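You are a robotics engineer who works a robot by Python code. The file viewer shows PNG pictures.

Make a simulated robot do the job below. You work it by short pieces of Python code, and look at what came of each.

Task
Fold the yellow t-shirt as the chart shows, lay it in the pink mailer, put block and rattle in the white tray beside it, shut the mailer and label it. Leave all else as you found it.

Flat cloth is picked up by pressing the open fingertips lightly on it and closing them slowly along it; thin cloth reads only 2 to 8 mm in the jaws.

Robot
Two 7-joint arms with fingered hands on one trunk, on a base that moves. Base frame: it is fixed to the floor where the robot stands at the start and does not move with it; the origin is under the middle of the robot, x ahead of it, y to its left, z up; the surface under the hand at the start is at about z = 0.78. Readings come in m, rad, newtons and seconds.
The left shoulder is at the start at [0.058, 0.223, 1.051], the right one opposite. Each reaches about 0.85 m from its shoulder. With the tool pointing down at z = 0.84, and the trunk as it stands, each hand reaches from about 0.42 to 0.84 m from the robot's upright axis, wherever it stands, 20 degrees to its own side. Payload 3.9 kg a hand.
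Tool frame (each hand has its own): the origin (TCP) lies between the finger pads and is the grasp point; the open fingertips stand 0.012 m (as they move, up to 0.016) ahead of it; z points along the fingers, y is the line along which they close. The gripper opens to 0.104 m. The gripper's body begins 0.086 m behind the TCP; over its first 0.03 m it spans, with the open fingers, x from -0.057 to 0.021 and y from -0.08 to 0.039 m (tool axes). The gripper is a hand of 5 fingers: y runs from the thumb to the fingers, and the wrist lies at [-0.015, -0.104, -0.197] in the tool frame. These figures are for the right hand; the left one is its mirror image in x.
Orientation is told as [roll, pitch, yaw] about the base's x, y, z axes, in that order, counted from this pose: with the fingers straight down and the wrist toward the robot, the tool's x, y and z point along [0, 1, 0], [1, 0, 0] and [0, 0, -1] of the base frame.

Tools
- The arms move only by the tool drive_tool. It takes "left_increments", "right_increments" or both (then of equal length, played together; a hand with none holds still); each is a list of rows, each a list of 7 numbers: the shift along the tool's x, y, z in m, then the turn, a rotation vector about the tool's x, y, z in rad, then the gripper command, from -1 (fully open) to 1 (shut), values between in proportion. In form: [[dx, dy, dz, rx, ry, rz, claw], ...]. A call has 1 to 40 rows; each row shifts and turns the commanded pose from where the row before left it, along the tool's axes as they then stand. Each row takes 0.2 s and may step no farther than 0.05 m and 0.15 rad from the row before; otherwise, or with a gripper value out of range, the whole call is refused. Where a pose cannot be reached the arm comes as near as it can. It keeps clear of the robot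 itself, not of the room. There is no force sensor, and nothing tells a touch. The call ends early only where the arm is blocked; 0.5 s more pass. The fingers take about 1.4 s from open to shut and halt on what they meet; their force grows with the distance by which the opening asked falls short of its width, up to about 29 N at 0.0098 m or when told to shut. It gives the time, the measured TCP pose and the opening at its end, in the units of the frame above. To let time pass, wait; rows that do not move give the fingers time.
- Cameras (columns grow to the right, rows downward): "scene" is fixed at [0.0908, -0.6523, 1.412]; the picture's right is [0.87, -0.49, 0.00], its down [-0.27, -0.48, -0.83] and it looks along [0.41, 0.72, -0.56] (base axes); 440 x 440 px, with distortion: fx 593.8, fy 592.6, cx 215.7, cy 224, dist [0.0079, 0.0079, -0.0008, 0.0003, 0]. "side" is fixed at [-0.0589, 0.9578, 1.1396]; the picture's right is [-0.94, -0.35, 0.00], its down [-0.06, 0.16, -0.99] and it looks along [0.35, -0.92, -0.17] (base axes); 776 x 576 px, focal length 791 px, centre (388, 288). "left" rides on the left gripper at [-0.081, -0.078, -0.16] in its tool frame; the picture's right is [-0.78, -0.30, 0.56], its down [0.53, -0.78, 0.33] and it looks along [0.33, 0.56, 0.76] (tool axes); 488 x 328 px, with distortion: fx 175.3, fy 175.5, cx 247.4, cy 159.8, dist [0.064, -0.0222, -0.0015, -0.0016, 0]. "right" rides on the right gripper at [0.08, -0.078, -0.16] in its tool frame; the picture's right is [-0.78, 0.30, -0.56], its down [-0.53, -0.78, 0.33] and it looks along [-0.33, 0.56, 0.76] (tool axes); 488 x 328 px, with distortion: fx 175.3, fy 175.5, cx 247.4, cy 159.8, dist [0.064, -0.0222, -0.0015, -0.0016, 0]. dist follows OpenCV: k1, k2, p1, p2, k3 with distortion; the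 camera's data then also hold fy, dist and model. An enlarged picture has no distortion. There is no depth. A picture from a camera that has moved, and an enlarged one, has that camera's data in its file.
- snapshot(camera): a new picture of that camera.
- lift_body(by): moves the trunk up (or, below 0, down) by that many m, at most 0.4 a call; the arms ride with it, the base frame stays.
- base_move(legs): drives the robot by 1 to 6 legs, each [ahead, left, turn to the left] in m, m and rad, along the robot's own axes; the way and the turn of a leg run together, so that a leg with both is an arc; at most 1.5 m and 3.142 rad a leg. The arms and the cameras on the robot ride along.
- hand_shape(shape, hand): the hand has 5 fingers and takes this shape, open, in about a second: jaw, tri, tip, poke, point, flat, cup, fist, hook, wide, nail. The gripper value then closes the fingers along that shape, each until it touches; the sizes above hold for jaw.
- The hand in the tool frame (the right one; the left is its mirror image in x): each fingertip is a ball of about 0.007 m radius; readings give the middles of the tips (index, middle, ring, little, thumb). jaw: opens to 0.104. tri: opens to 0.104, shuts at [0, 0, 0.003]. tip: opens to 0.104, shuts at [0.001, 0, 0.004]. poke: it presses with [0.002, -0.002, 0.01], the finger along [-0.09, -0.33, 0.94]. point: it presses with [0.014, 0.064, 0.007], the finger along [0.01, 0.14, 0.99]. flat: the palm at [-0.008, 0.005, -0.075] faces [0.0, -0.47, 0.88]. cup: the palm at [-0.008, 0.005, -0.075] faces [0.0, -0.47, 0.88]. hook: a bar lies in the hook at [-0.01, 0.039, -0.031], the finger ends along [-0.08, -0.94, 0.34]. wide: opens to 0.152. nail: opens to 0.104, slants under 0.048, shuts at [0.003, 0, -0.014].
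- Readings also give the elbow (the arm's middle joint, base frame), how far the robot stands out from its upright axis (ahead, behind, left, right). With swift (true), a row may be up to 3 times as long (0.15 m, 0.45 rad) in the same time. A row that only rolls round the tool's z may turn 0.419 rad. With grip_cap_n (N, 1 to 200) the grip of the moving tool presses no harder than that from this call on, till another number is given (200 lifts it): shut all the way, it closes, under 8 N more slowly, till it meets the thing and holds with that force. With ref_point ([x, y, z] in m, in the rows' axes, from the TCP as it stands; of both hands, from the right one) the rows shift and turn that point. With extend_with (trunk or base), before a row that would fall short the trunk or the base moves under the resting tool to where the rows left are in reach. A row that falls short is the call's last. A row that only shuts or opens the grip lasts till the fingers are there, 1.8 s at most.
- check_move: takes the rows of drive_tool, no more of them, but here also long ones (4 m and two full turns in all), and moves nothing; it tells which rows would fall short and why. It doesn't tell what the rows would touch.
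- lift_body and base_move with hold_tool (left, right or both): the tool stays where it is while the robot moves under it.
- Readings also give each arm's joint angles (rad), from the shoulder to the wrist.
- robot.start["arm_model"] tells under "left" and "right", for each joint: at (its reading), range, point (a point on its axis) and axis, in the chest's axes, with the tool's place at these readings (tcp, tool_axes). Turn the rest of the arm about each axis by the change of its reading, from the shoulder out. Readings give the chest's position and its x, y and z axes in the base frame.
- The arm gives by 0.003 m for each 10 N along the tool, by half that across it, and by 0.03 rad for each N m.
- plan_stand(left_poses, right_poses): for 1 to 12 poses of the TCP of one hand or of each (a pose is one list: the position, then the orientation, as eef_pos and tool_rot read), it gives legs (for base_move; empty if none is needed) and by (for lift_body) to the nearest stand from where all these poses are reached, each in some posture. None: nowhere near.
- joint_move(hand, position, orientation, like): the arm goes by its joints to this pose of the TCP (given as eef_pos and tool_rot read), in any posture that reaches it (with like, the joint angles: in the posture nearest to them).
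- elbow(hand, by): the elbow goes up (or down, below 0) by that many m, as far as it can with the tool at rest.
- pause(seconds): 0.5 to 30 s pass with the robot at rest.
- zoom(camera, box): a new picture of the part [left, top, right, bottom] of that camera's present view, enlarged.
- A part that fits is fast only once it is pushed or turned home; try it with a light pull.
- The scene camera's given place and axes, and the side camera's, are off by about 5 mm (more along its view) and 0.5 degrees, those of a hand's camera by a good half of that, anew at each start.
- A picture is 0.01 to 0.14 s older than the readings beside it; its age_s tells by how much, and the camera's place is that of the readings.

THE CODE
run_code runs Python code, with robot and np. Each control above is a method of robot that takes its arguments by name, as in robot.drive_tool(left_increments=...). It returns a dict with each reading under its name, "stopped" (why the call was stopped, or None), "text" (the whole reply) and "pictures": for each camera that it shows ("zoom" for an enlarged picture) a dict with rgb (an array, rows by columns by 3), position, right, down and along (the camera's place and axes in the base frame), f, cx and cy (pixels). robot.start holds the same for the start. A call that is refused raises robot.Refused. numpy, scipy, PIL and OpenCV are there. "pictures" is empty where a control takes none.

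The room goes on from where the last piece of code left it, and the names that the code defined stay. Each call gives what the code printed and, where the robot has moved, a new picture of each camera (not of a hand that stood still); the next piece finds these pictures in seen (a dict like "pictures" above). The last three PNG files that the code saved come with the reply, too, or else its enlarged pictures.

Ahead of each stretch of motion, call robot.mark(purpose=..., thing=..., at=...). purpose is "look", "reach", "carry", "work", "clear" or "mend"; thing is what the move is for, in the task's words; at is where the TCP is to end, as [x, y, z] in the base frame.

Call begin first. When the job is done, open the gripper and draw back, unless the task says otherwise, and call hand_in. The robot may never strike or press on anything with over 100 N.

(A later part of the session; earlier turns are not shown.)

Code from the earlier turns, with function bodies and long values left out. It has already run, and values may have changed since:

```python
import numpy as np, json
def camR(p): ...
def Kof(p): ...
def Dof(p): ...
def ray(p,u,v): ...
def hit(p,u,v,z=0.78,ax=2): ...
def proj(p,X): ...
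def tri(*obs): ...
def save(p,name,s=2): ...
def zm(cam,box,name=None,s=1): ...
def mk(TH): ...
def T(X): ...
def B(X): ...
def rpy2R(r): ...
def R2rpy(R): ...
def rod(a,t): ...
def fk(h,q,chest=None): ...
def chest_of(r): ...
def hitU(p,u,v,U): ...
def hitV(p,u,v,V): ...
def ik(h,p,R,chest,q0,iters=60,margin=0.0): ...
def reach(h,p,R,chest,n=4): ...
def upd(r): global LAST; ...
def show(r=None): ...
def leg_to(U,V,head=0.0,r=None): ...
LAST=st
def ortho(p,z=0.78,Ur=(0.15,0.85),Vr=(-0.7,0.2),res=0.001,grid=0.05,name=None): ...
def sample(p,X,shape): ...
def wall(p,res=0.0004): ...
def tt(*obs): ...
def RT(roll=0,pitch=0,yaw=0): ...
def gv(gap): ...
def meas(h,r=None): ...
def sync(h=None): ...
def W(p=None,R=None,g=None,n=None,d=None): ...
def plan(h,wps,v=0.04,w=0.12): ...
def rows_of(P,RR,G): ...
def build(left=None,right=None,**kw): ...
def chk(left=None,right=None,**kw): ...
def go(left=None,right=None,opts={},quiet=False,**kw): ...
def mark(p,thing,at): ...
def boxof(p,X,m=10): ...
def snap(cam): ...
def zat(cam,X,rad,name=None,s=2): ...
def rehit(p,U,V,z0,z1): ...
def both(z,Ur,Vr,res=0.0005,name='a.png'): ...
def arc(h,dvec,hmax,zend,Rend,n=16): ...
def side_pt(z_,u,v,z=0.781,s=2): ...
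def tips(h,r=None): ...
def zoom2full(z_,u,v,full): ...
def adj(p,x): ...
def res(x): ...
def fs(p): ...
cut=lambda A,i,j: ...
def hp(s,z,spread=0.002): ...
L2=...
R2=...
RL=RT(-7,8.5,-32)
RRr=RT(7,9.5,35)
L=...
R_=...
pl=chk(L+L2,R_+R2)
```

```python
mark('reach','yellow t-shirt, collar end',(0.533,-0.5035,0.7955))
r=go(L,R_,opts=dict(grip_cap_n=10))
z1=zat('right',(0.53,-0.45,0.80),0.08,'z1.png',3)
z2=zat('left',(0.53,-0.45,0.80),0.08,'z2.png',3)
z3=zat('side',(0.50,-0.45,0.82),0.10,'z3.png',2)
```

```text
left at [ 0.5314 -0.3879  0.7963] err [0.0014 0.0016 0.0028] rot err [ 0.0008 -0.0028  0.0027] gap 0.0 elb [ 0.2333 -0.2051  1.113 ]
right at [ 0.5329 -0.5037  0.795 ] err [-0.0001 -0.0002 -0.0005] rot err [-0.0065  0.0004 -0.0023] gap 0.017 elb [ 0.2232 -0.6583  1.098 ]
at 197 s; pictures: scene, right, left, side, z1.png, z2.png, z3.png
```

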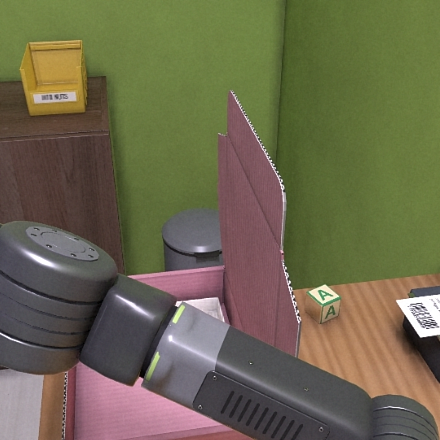

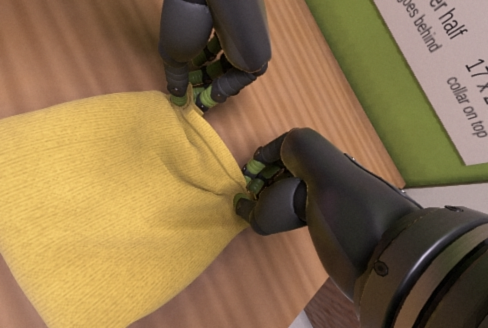

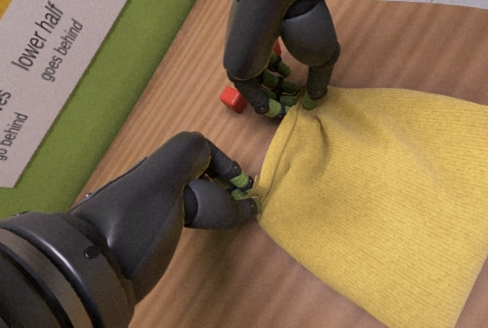

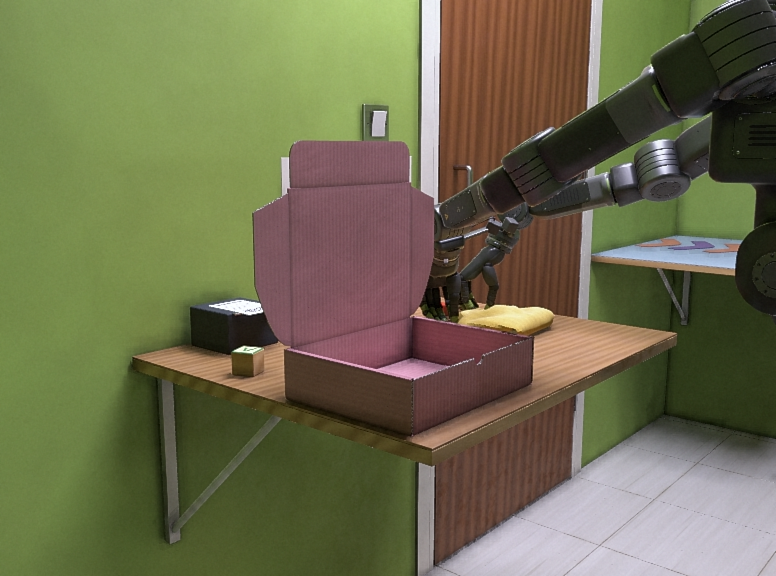

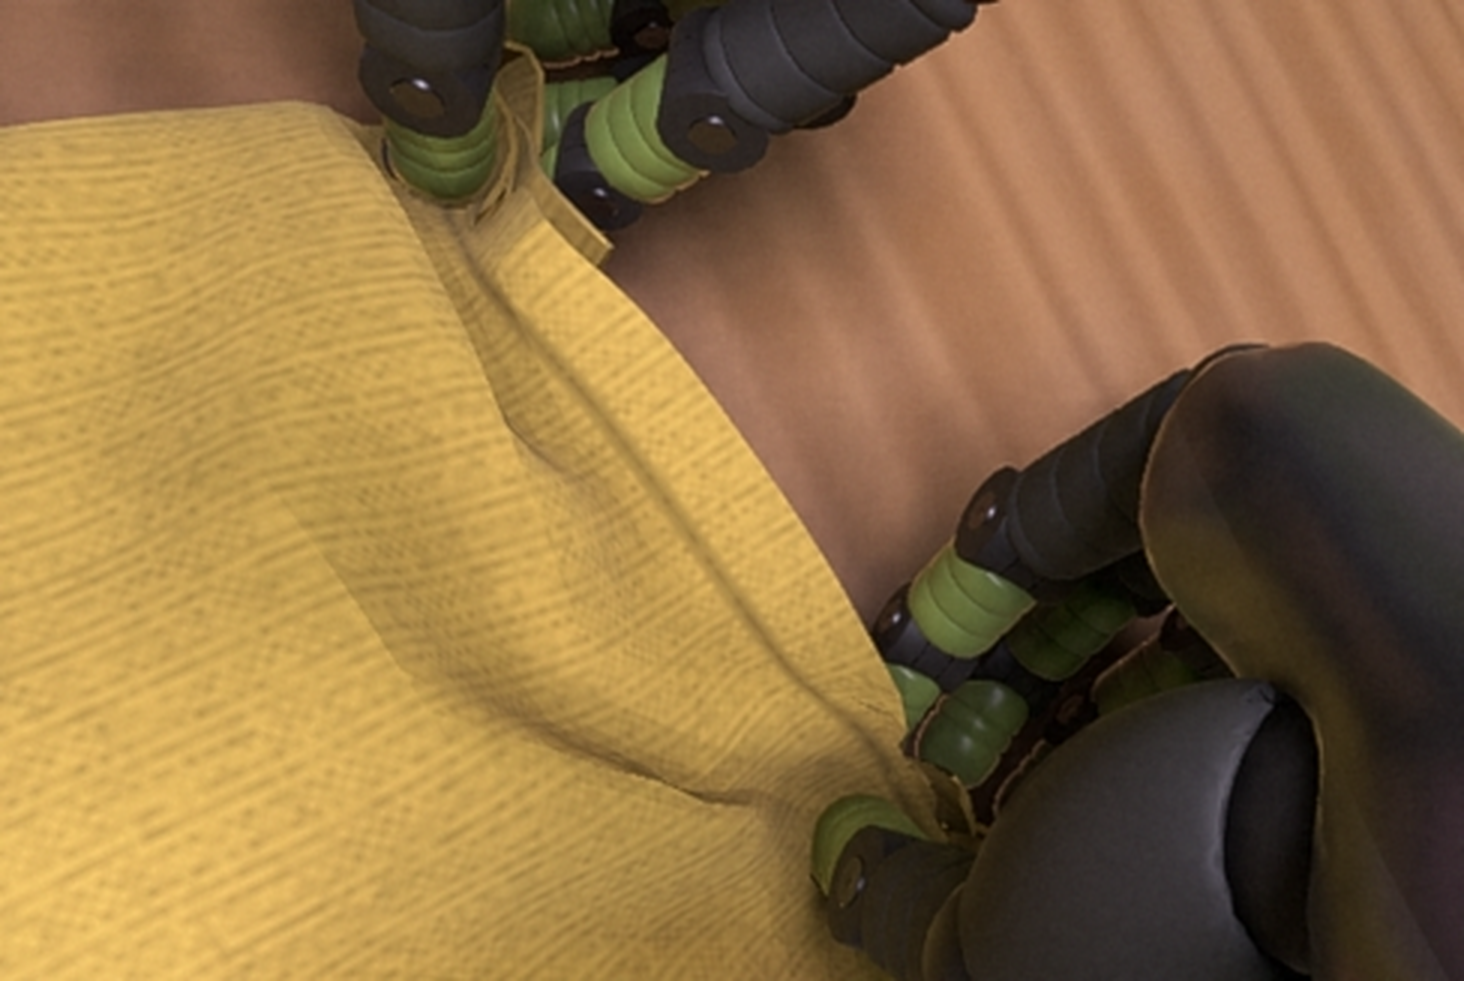

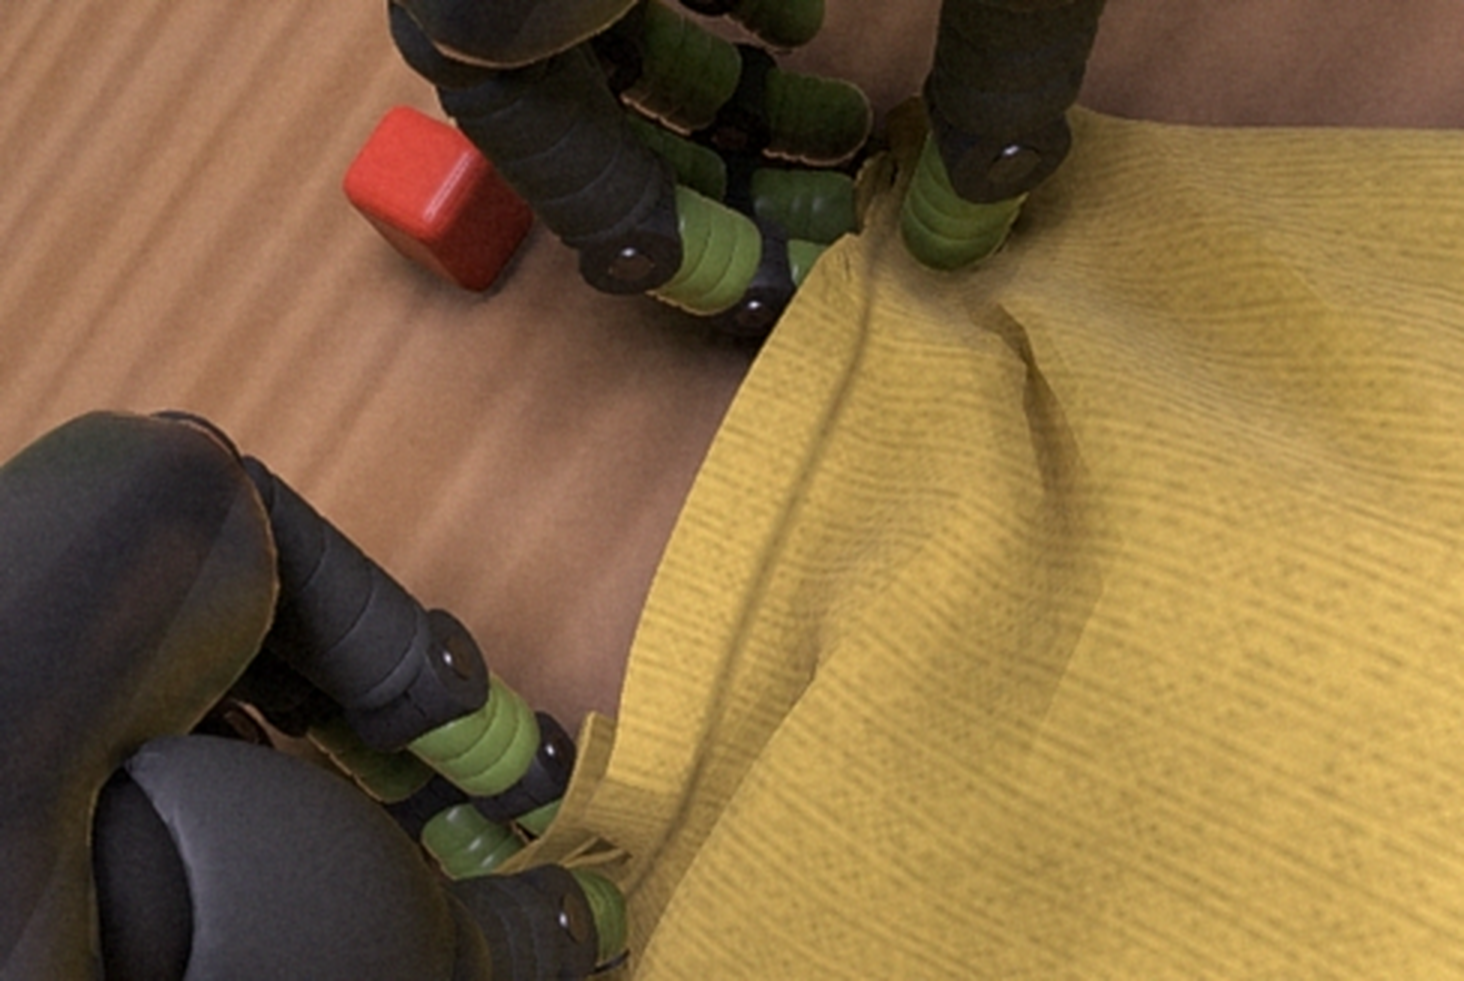

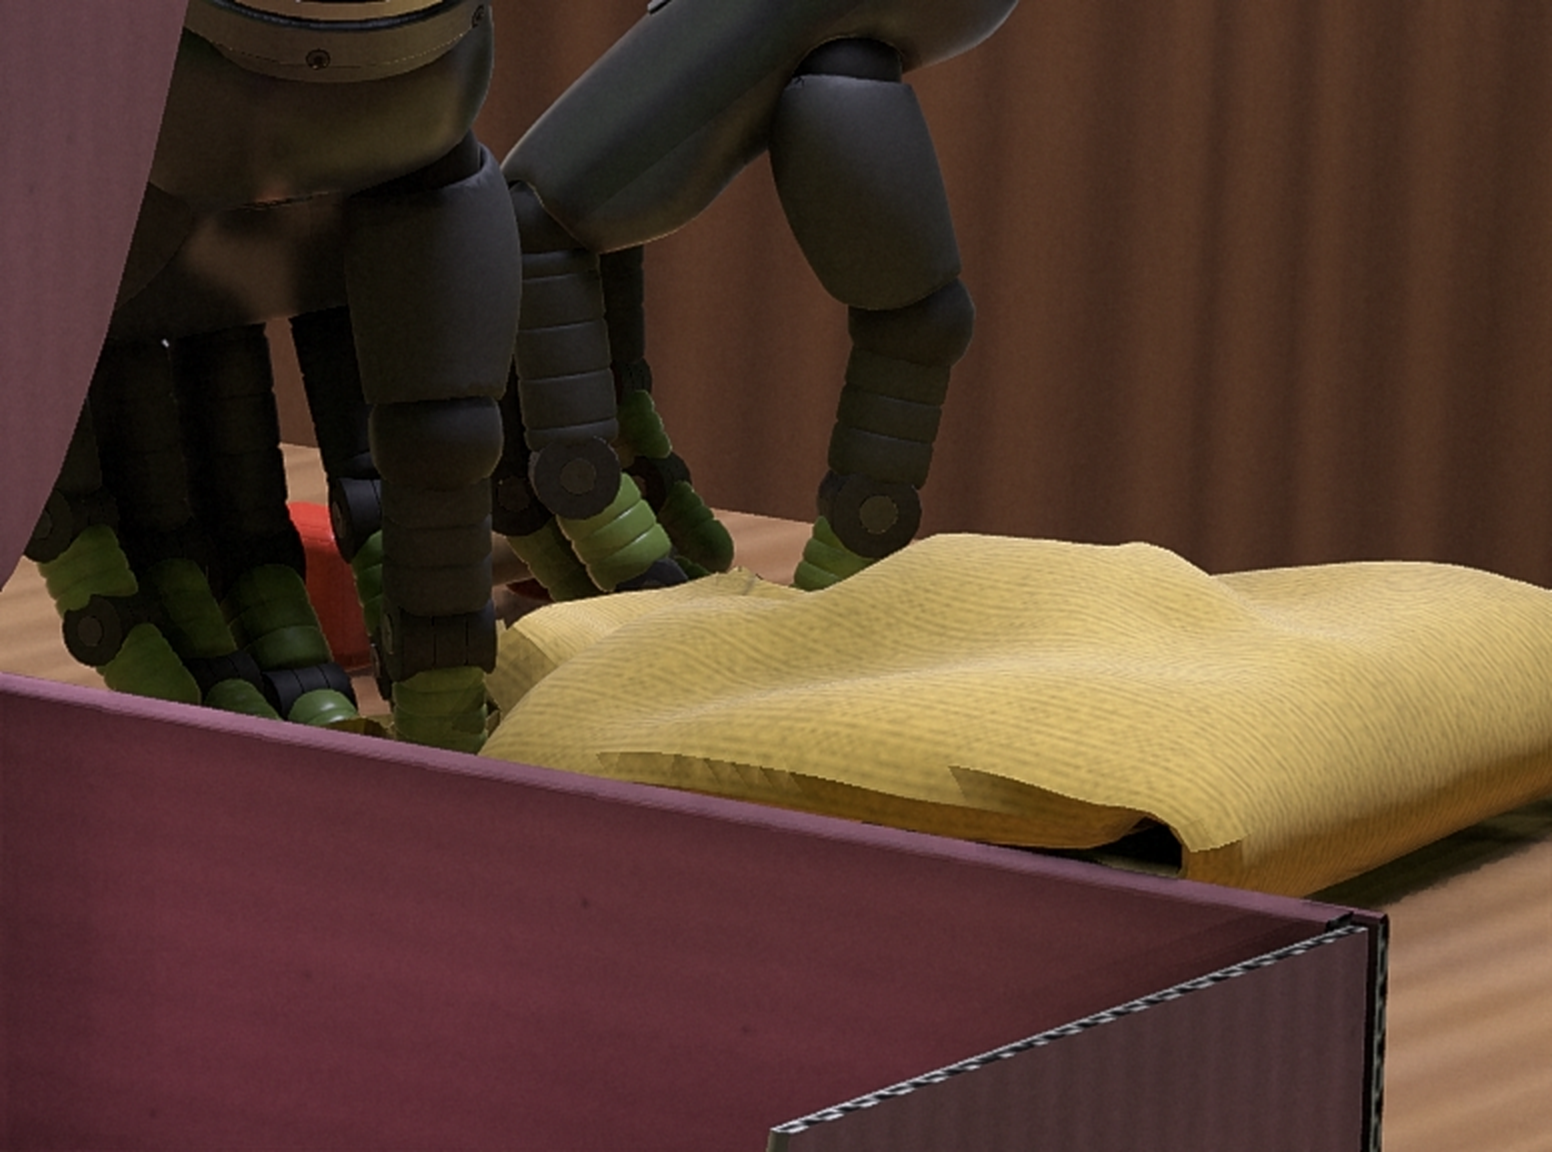

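```python
print(np.array(LAST['left_fingertips']),np.array(LAST['right_fingertips']))
mark('carry','yellow t-shirt, to the pink mailer',(0.365,-0.459,1.065))
r=go([W((0.518,-0.389,0.845),RT(-5,5,-32),n=4)],[W((0.52,-0.503,0.845),RT(5,5,35),n=4)])
print(np.array(LAST['left_fingertips']),np.array(LAST['right_fingertips']))
z1=zat('right',(0.52,-0.45,0.83),0.08,'z1.png',3)
z2=zat('left',(0.52,-0.45,0.83),0.08,'z2.png',3)
z3=zat('side',(0.50,-0.45,0.83),0.10,'z3.png',2)
```

```text
[[-0.0059  0.004   0.005 ]
 [ 0.0116  0.0035  0.0049]
 [ 0.0281 -0.0006 -0.0007]
 [ 0.0415  0.002  -0.0137]
 [-0.0006 -0.0128  0.0037]] [[ 0.0055  0.013   0.0032]
 [-0.0111  0.015   0.0031]
 [-0.0274  0.0105  0.    ]
 [-0.0428  0.0132 -0.0125]
 [ 0.0015 -0.0091  0.0011]]
left at [ 0.5176 -0.3879  0.8475] err [-0.0004  0.0011  0.0025] rot err [ 0.0038 -0.0038  0.0046] gap 0.0 elb [ 0.2338 -0.121   1.117 ]
right at [ 0.5196 -0.5036  0.8437] err [-0.0004 -0.0006 -0.0013] rot err [-0.0049  0.0048 -0.0012] gap 0.0085 elb [ 0.2045 -0.7246  1.099 ]
[[-0.0069  0.0072  0.0053]
 [ 0.0105  0.0035  0.0047]
 [ 0.0281 -0.0006 -0.0007]
 [ 0.0417  0.0008 -0.0118]
 [-0.0016 -0.0088  0.0034]] [[ 0.0062  0.01    0.0033]
 [-0.011   0.0119  0.0045]
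 [-0.0283  0.0069 -0.0005]
 [-0.0412  0.0089 -0.0115]
 [ 0.0002 -0.0085  0.0022]]
at 198 s; pictures: scene, right, left, side, z1.png, z2.png, z3.png
```

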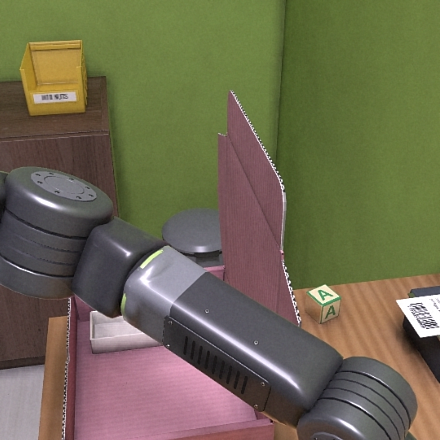

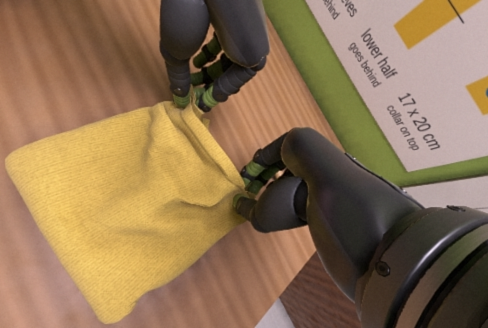

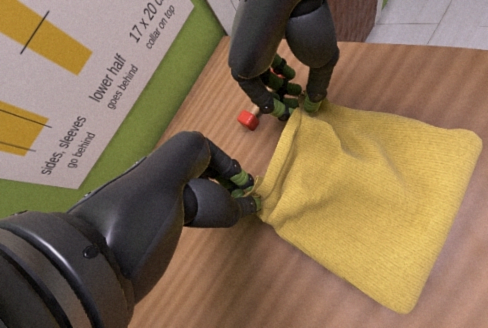

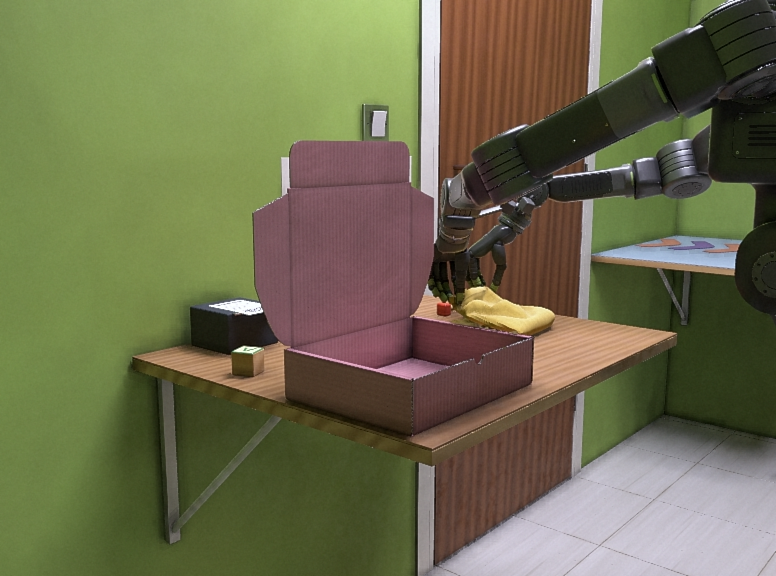

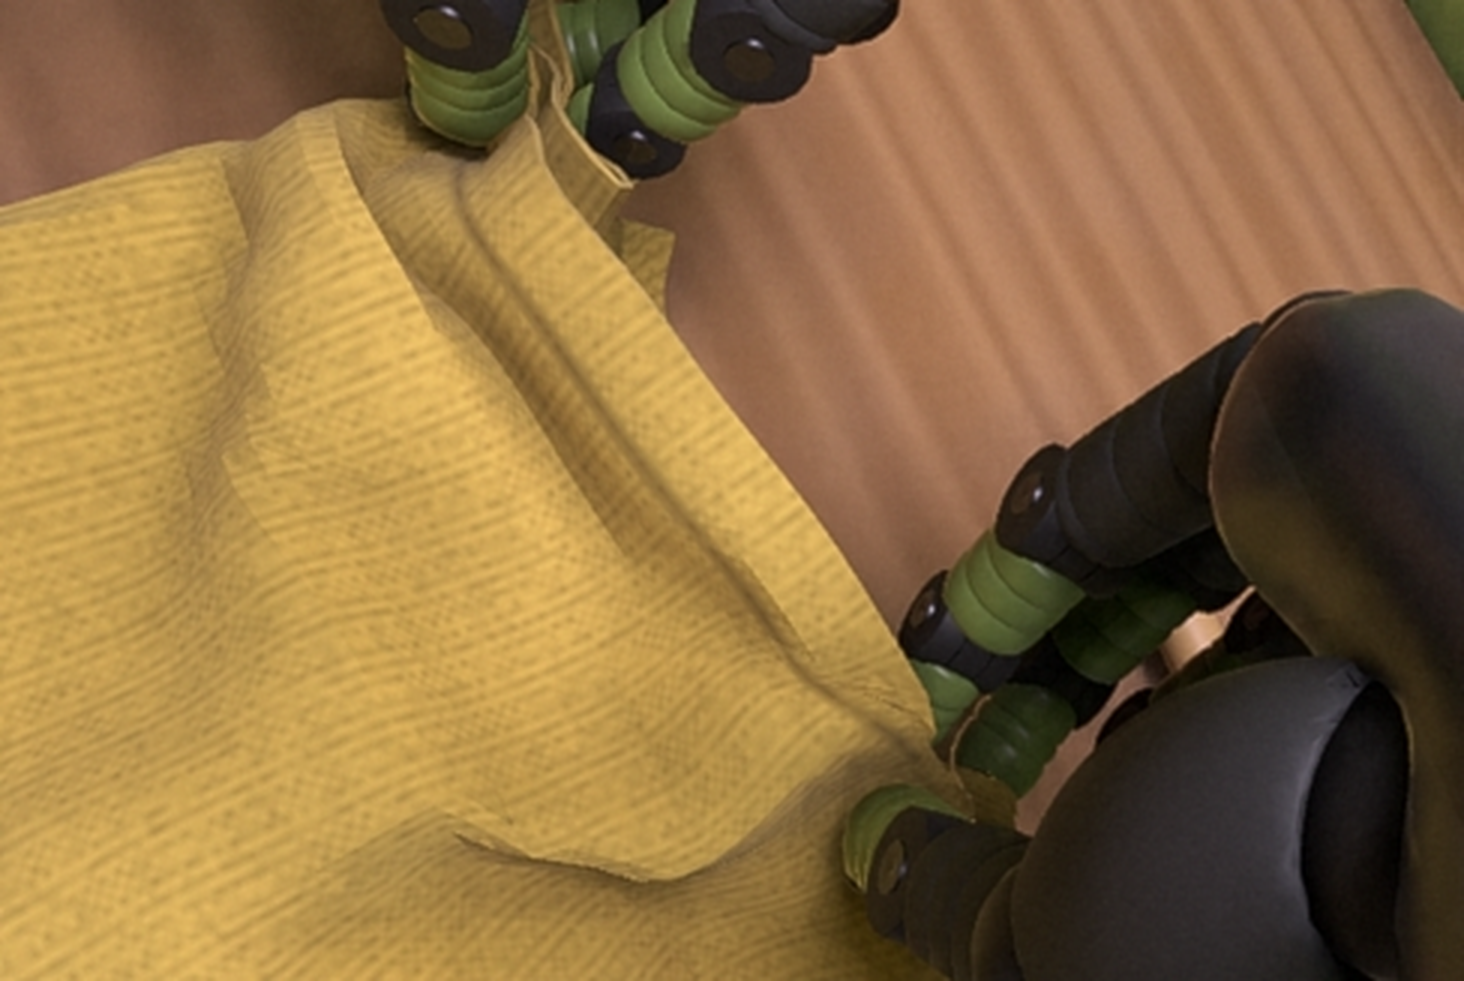

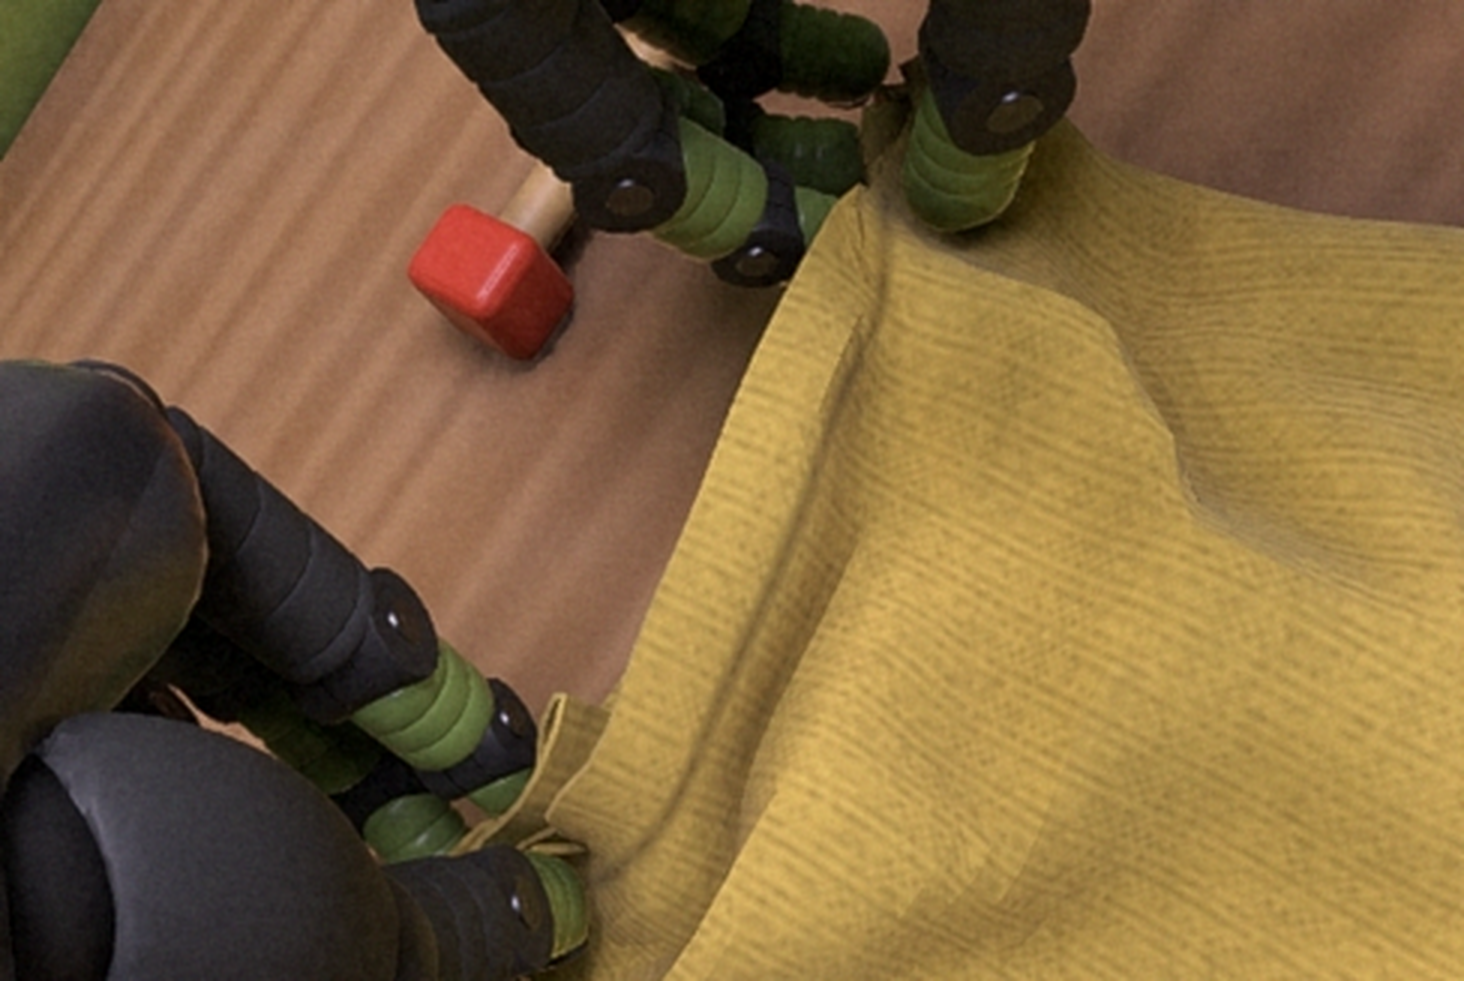

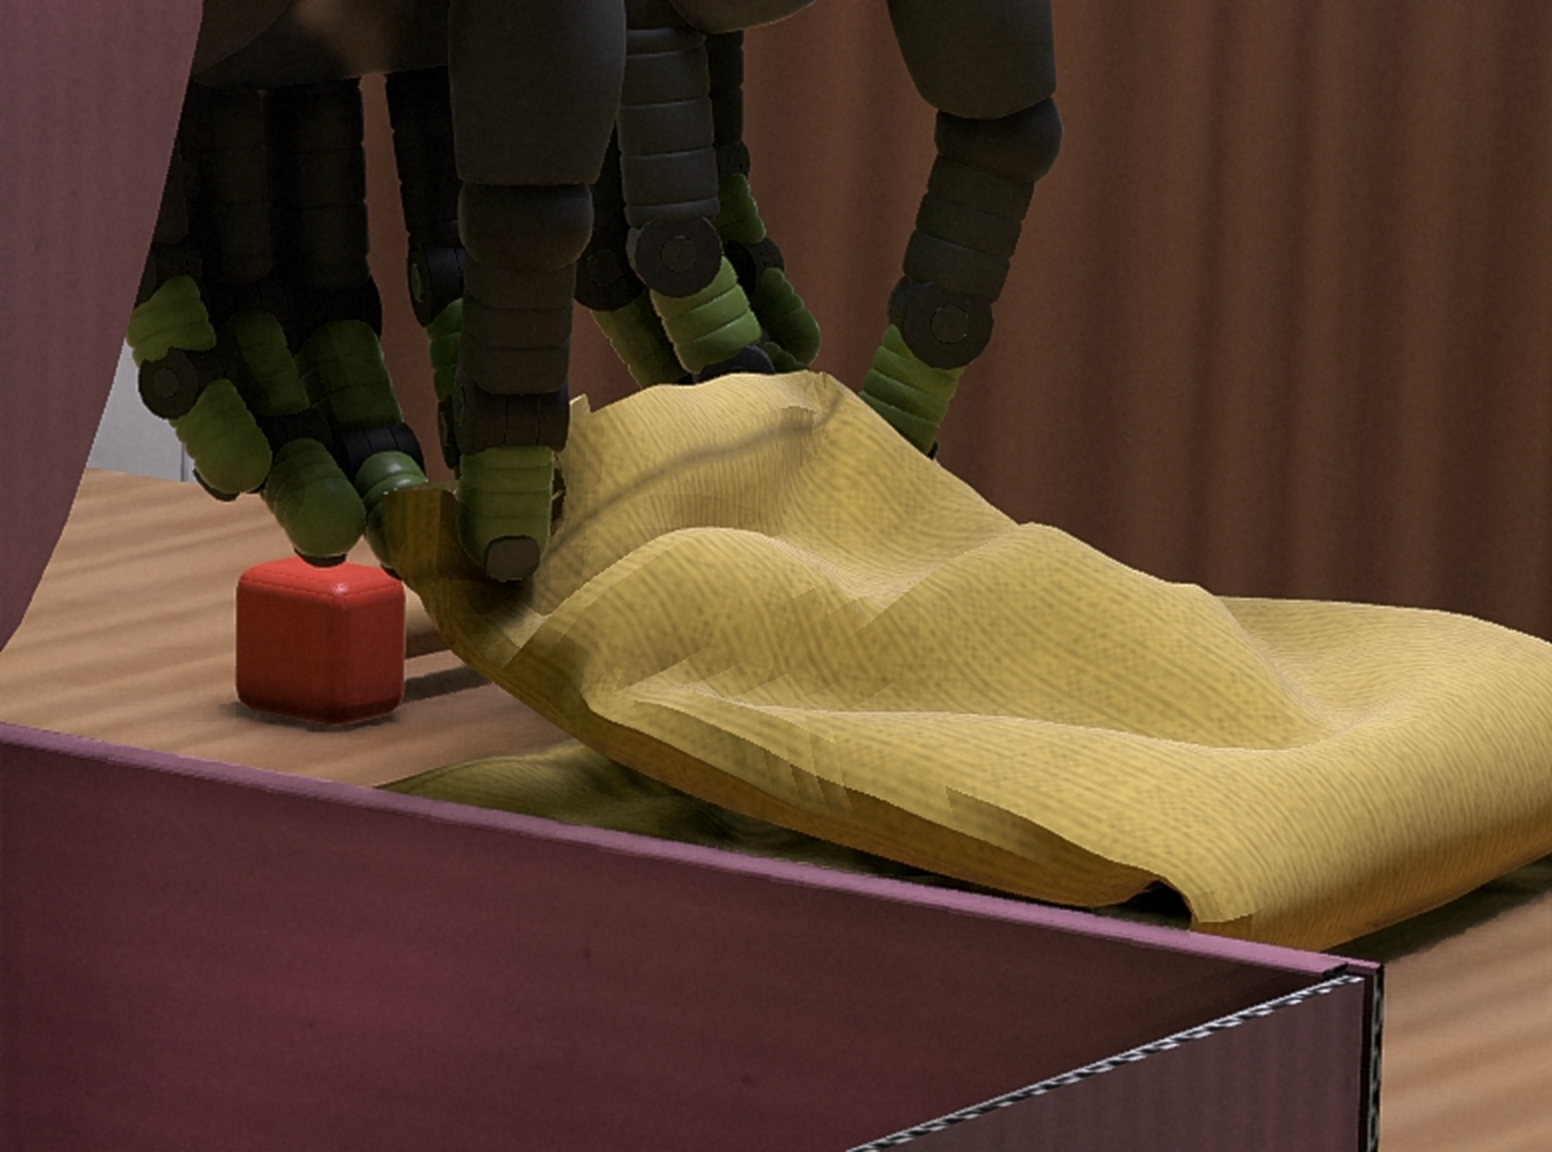

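```python
for a in [(672,230),(625,215),(665,305)]:
    print(T(hit(z1,a[0]/3,a[1]/3,0.783)).round(4))
z3f=fs(z3)
for a in [(380,790),(470,762),(585,745)]:
    print('side',T(hit(z3f,a[0]/2,a[1]/2,0.783)).round(4),T(hit(z3f,a[0]/2,a[1]/2,0.79)).round(4))
both(0.783,(0.40,0.66),(-0.58,-0.32),0.0003,'a.png')
```

```text
[ 0.5596 -0.3869  0.783 ]
[ 0.5517 -0.3811  0.783 ]
[ 0.55   -0.4017  0.783 ]
side [ 0.567  -0.4283  0.783 ] [ 0.5485 -0.4027  0.79  ]
side [ 0.5682 -0.4575  0.783 ] [ 0.5497 -0.4314  0.79  ]
side [ 0.5606 -0.4828  0.783 ] [ 0.5422 -0.4561  0.79  ]
at 198 s; pictures: a.png
```

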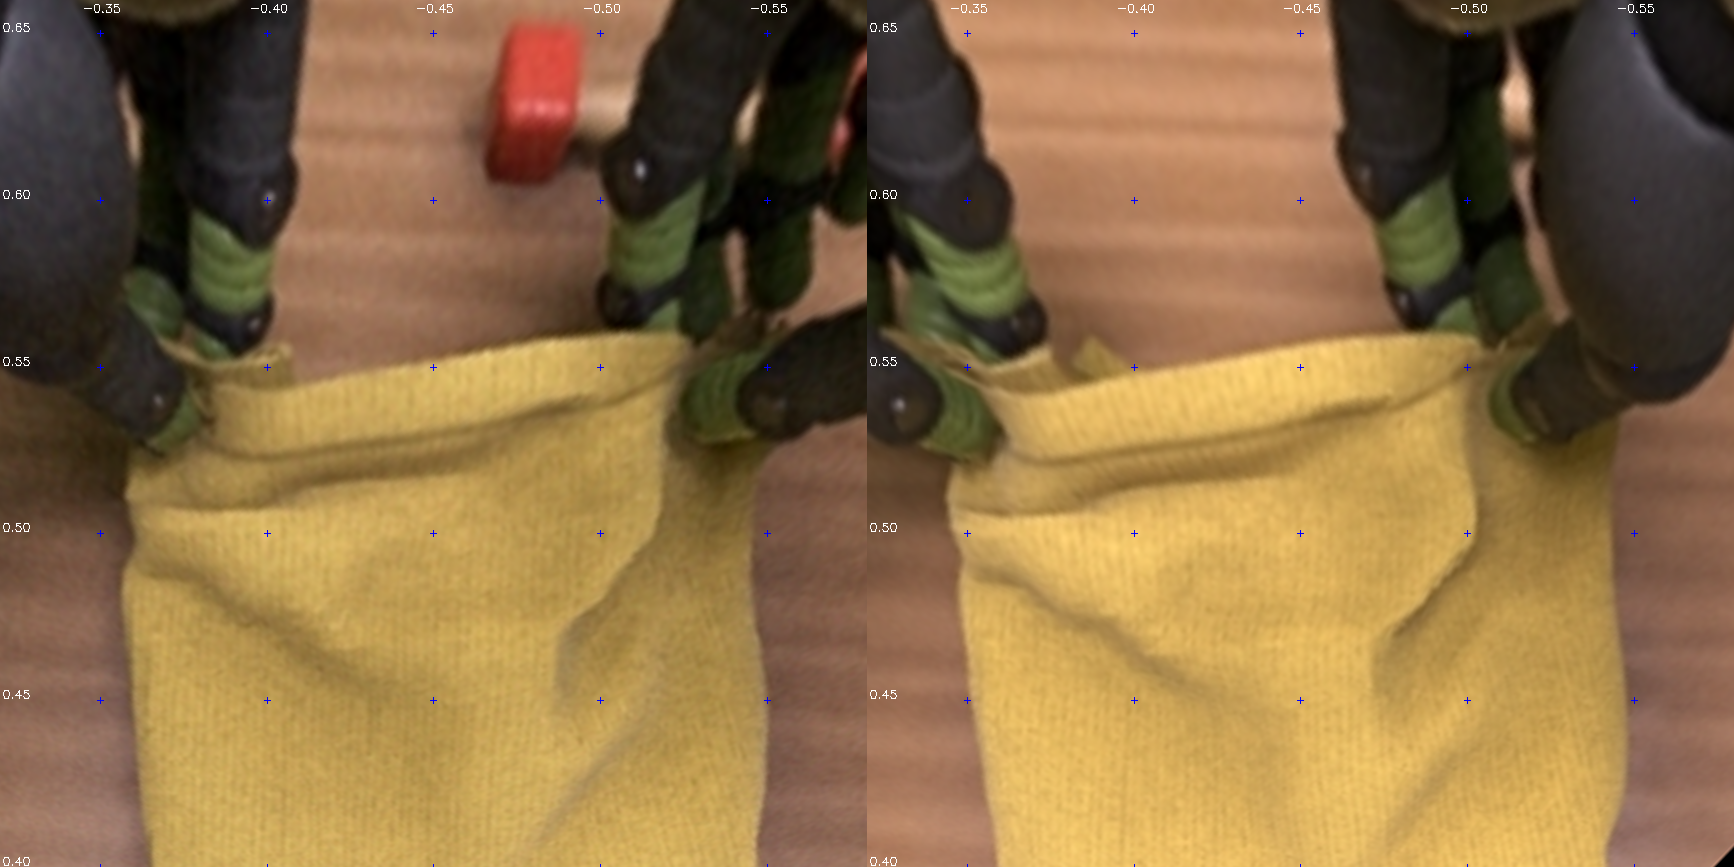

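```python
mark('mend','yellow t-shirt, pinch the collar half as well',(0.526,-0.496,0.803))
RL=RT(-4,7,-38);RRr=RT(4,7,38)
yL=RL[:,1].copy();yR=RRr[:,1].copy();yL[2]=0;yR[2]=0
pL=np.array([0.512,-0.386,0.804]);pR=np.array([0.510,-0.506,0.807])
L=[W(pL,RL,n=4),W(pL+0.017*yL+[0,0,0.002],g=gv(0.038),n=5),W(n=1)]
R_=[W(pR,RRr,n=4),W(pR+0.015*yR+[0,0,0.002],g=gv(0.038),n=5),W(n=1)]
r=go(L,R_)
print(tips('left'),tips('right'))
both(0.783,(0.40,0.66),(-0.58,-0.32),0.0003,'a.png')
z1=zat('right',(0.53,-0.45,0.80),0.07,'z1.png',3)
z2=zat('left',(0.53,-0.45,0.80),0.07,'z2.png',3)
```

```text
left at [ 0.5261 -0.3955  0.8083] err [0.0008 0.0009 0.0023] rot err [ 0.0029 -0.0025  0.0033] gap 0.037 elb [ 0.2331 -0.1691  1.108 ]
right at [ 0.5216 -0.4971  0.8082] err [-0.0001 -0.0003 -0.0008] rot err [-0.0044  0.0027  0.0036] gap 0.0381 elb [ 0.2102 -0.696   1.091 ]
[[ 0.5426 -0.4157  0.8017]
 [ 0.5528 -0.4023  0.8001]
 [ 0.5643 -0.3893  0.8029]
 [ 0.5749 -0.3789  0.8143]
 [ 0.5044 -0.3786  0.8081]] [[ 0.5373 -0.4766  0.8016]
 [ 0.548  -0.4895  0.8007]
 [ 0.5597 -0.5031  0.8026]
 [ 0.5724 -0.513   0.8134]
 [ 0.4996 -0.5138  0.8087]]
at 201 s; pictures: scene, right, left, side, a.png, z1.png, z2.png
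```

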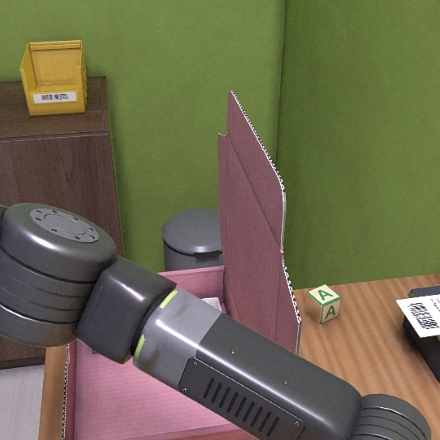

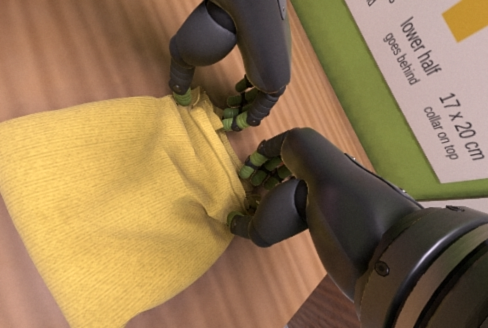

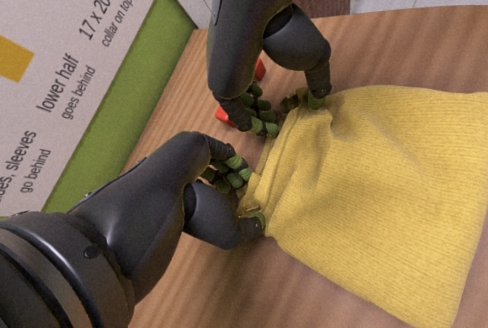

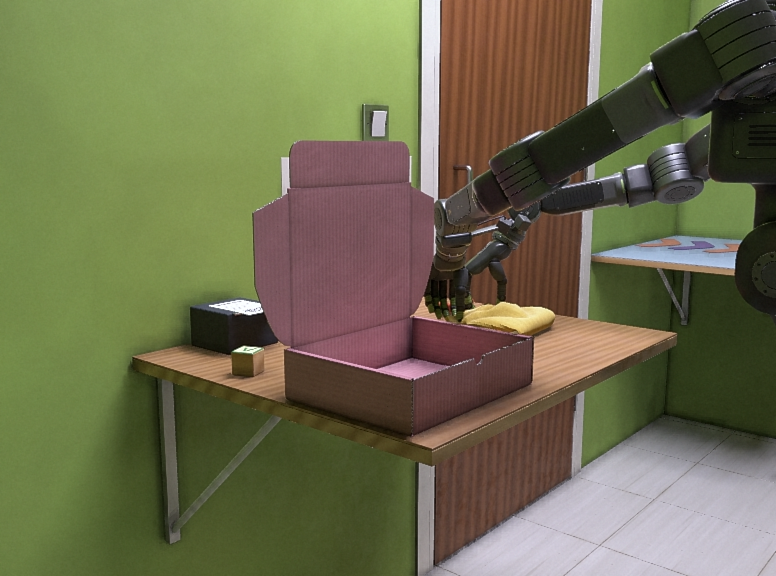

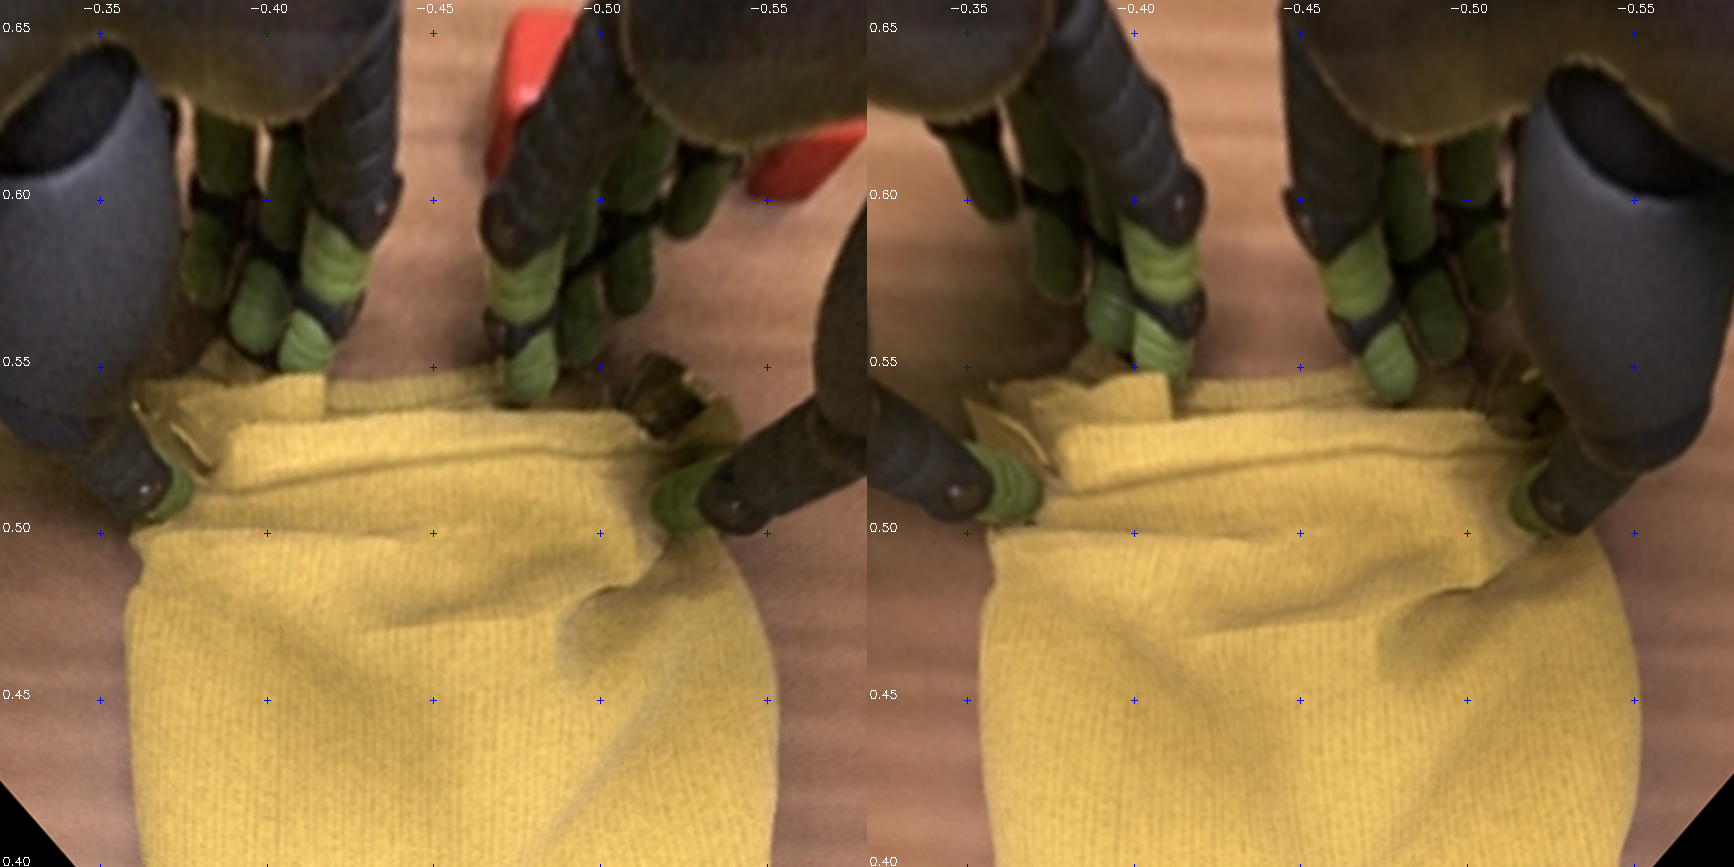

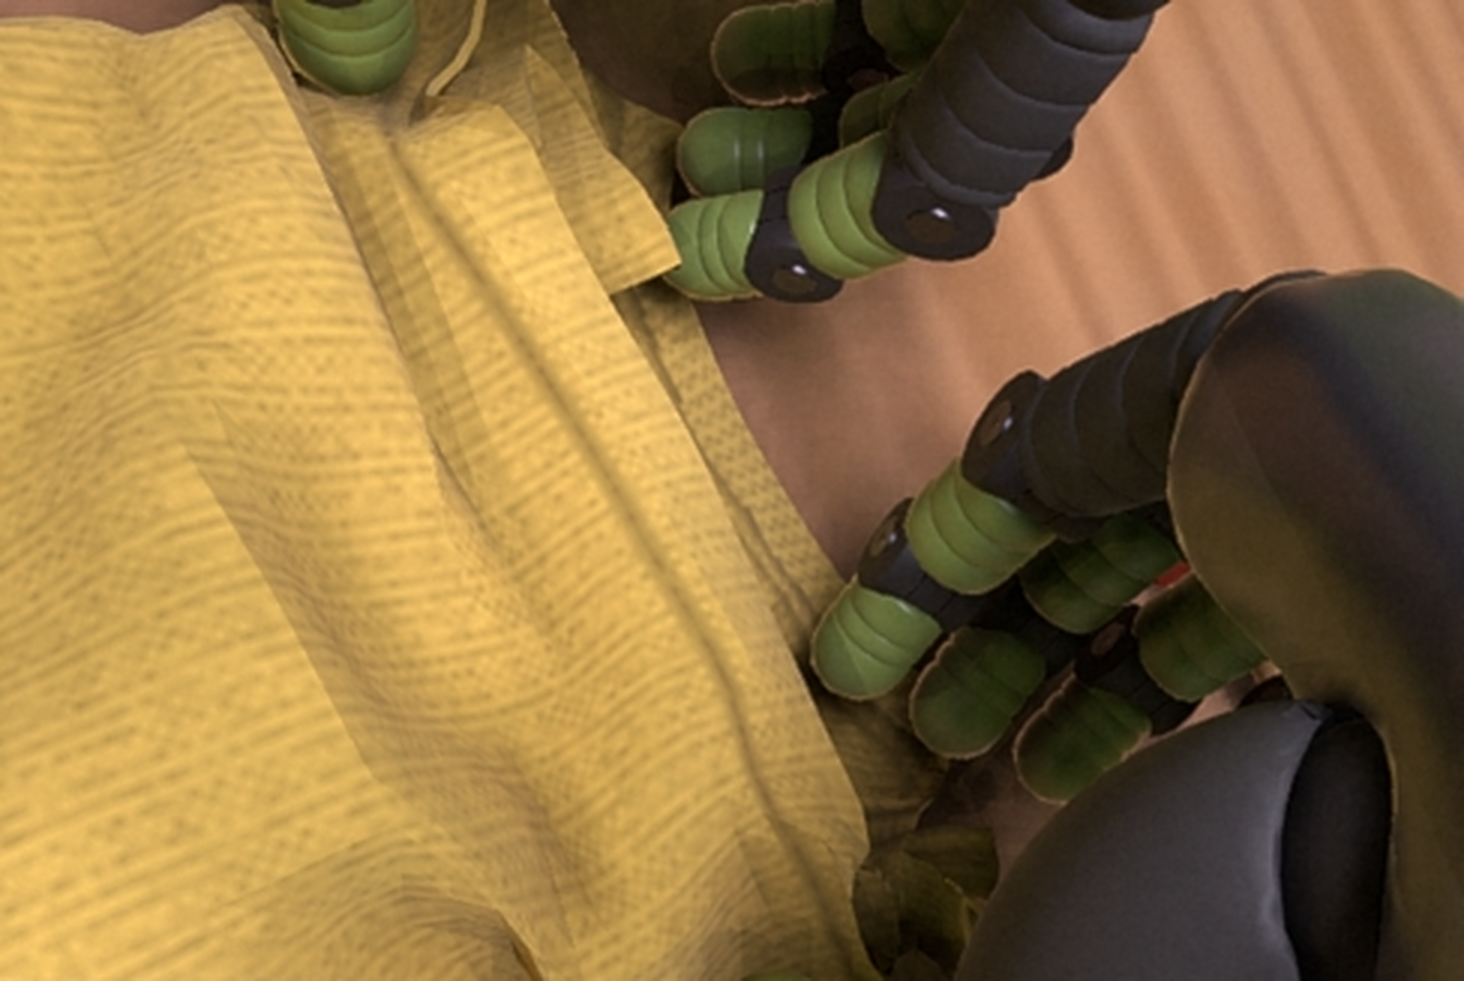

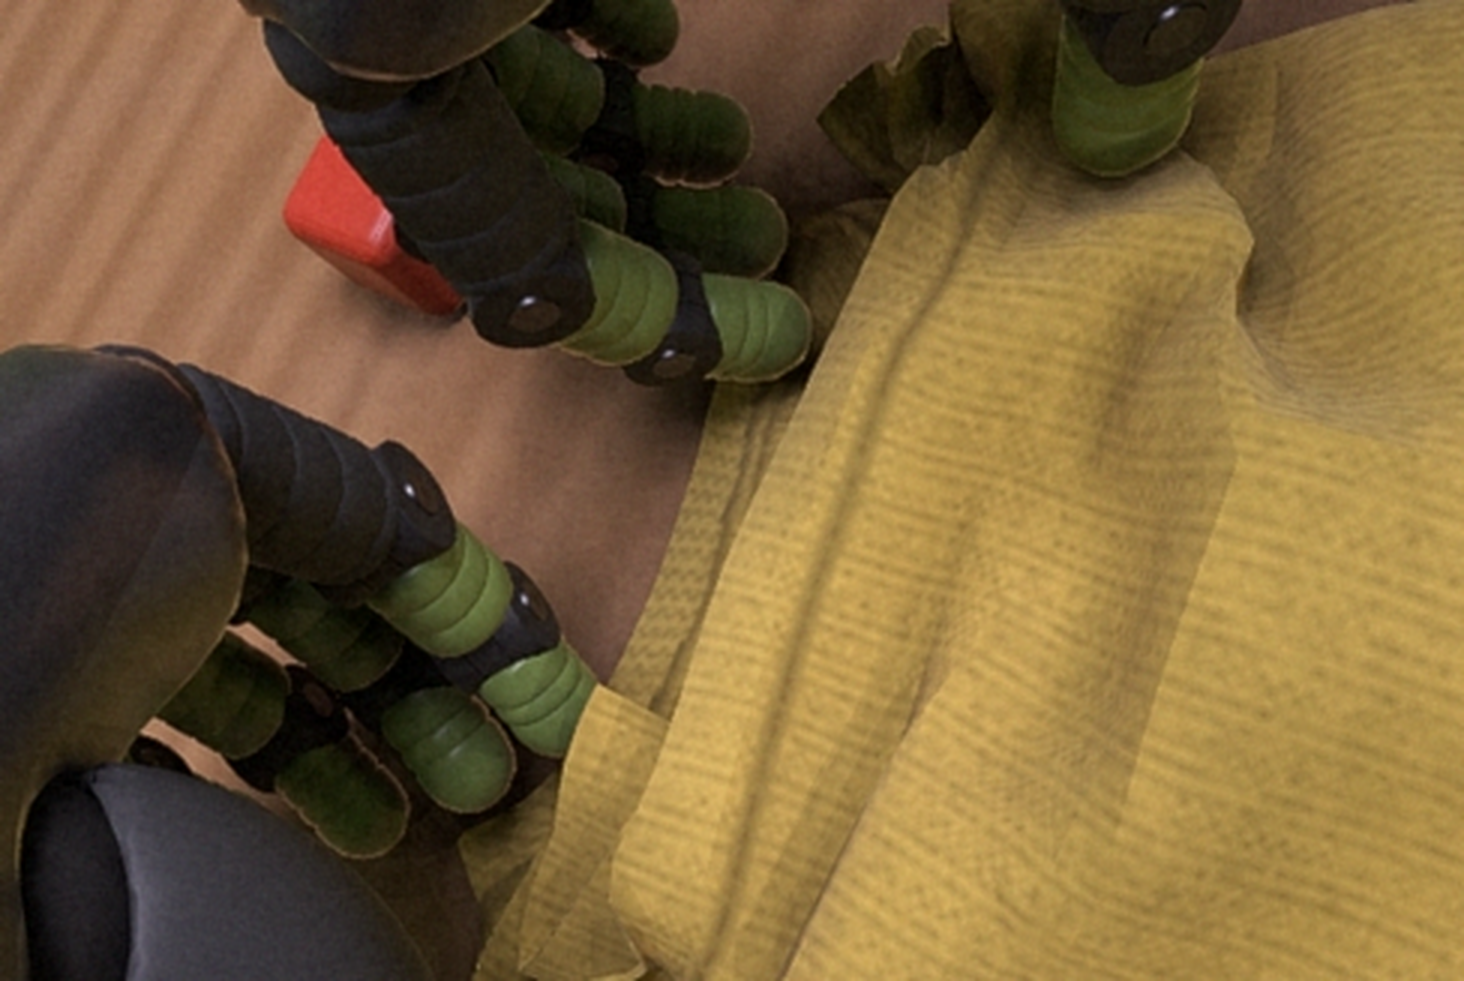

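```python
qL=np.array([0.524,-0.395,0.7905]);qR=np.array([0.522,-0.4965,0.7935])
L=[W(qL,n=3),W(n=1),W(qL-0.014*yL+[0,0,-0.001],RT(-5,13,-38),g=1.0,n=8),W(n=2)]
R_=[W(qR,n=3),W(n=1),W(qR-0.014*yR+[0,0,-0.001],RT(5,13,38),g=1.0,n=8),W(n=2)]
r=go(L,R_,opts=dict(grip_cap_n=10))
print(tips('left'),tips('right'))
z1=zat('right',(0.52,-0.45,0.80),0.08,'z1.png',3)
z2=zat('left',(0.52,-0.45,0.80),0.08,'z2.png',3)
z3=zat('side',(0.50,-0.45,0.82),0.10,'z3.png',2)
```

```text
left at [ 0.5142 -0.3882  0.7944] err [ 0.0011 -0.0017  0.0049] rot err [-0.0071 -0.0095 -0.0023] gap 0.0141 elb [ 0.2323 -0.1907  1.109 ]
right at [ 0.5123 -0.5025  0.7951] err [0.0012 0.0026 0.0026] rot err [ 0.0025 -0.0004  0.005 ] gap 0.0207 elb [ 0.2164 -0.6778  1.093 ]
[[ 0.5193 -0.3998  0.7894]
 [ 0.5306 -0.3887  0.788 ]
 [ 0.5374 -0.3708  0.7904]
 [ 0.5523 -0.3618  0.8001]
 [ 0.5082 -0.3849  0.7955]] [[ 0.5186 -0.4897  0.7894]
 [ 0.531  -0.5011  0.7893]
 [ 0.5385 -0.5172  0.7898]
 [ 0.553  -0.5269  0.7997]
 [ 0.5056 -0.5065  0.7967]]
at 204 s; pictures: scene, right, left, side, z1.png, z2.png, z3.png
```

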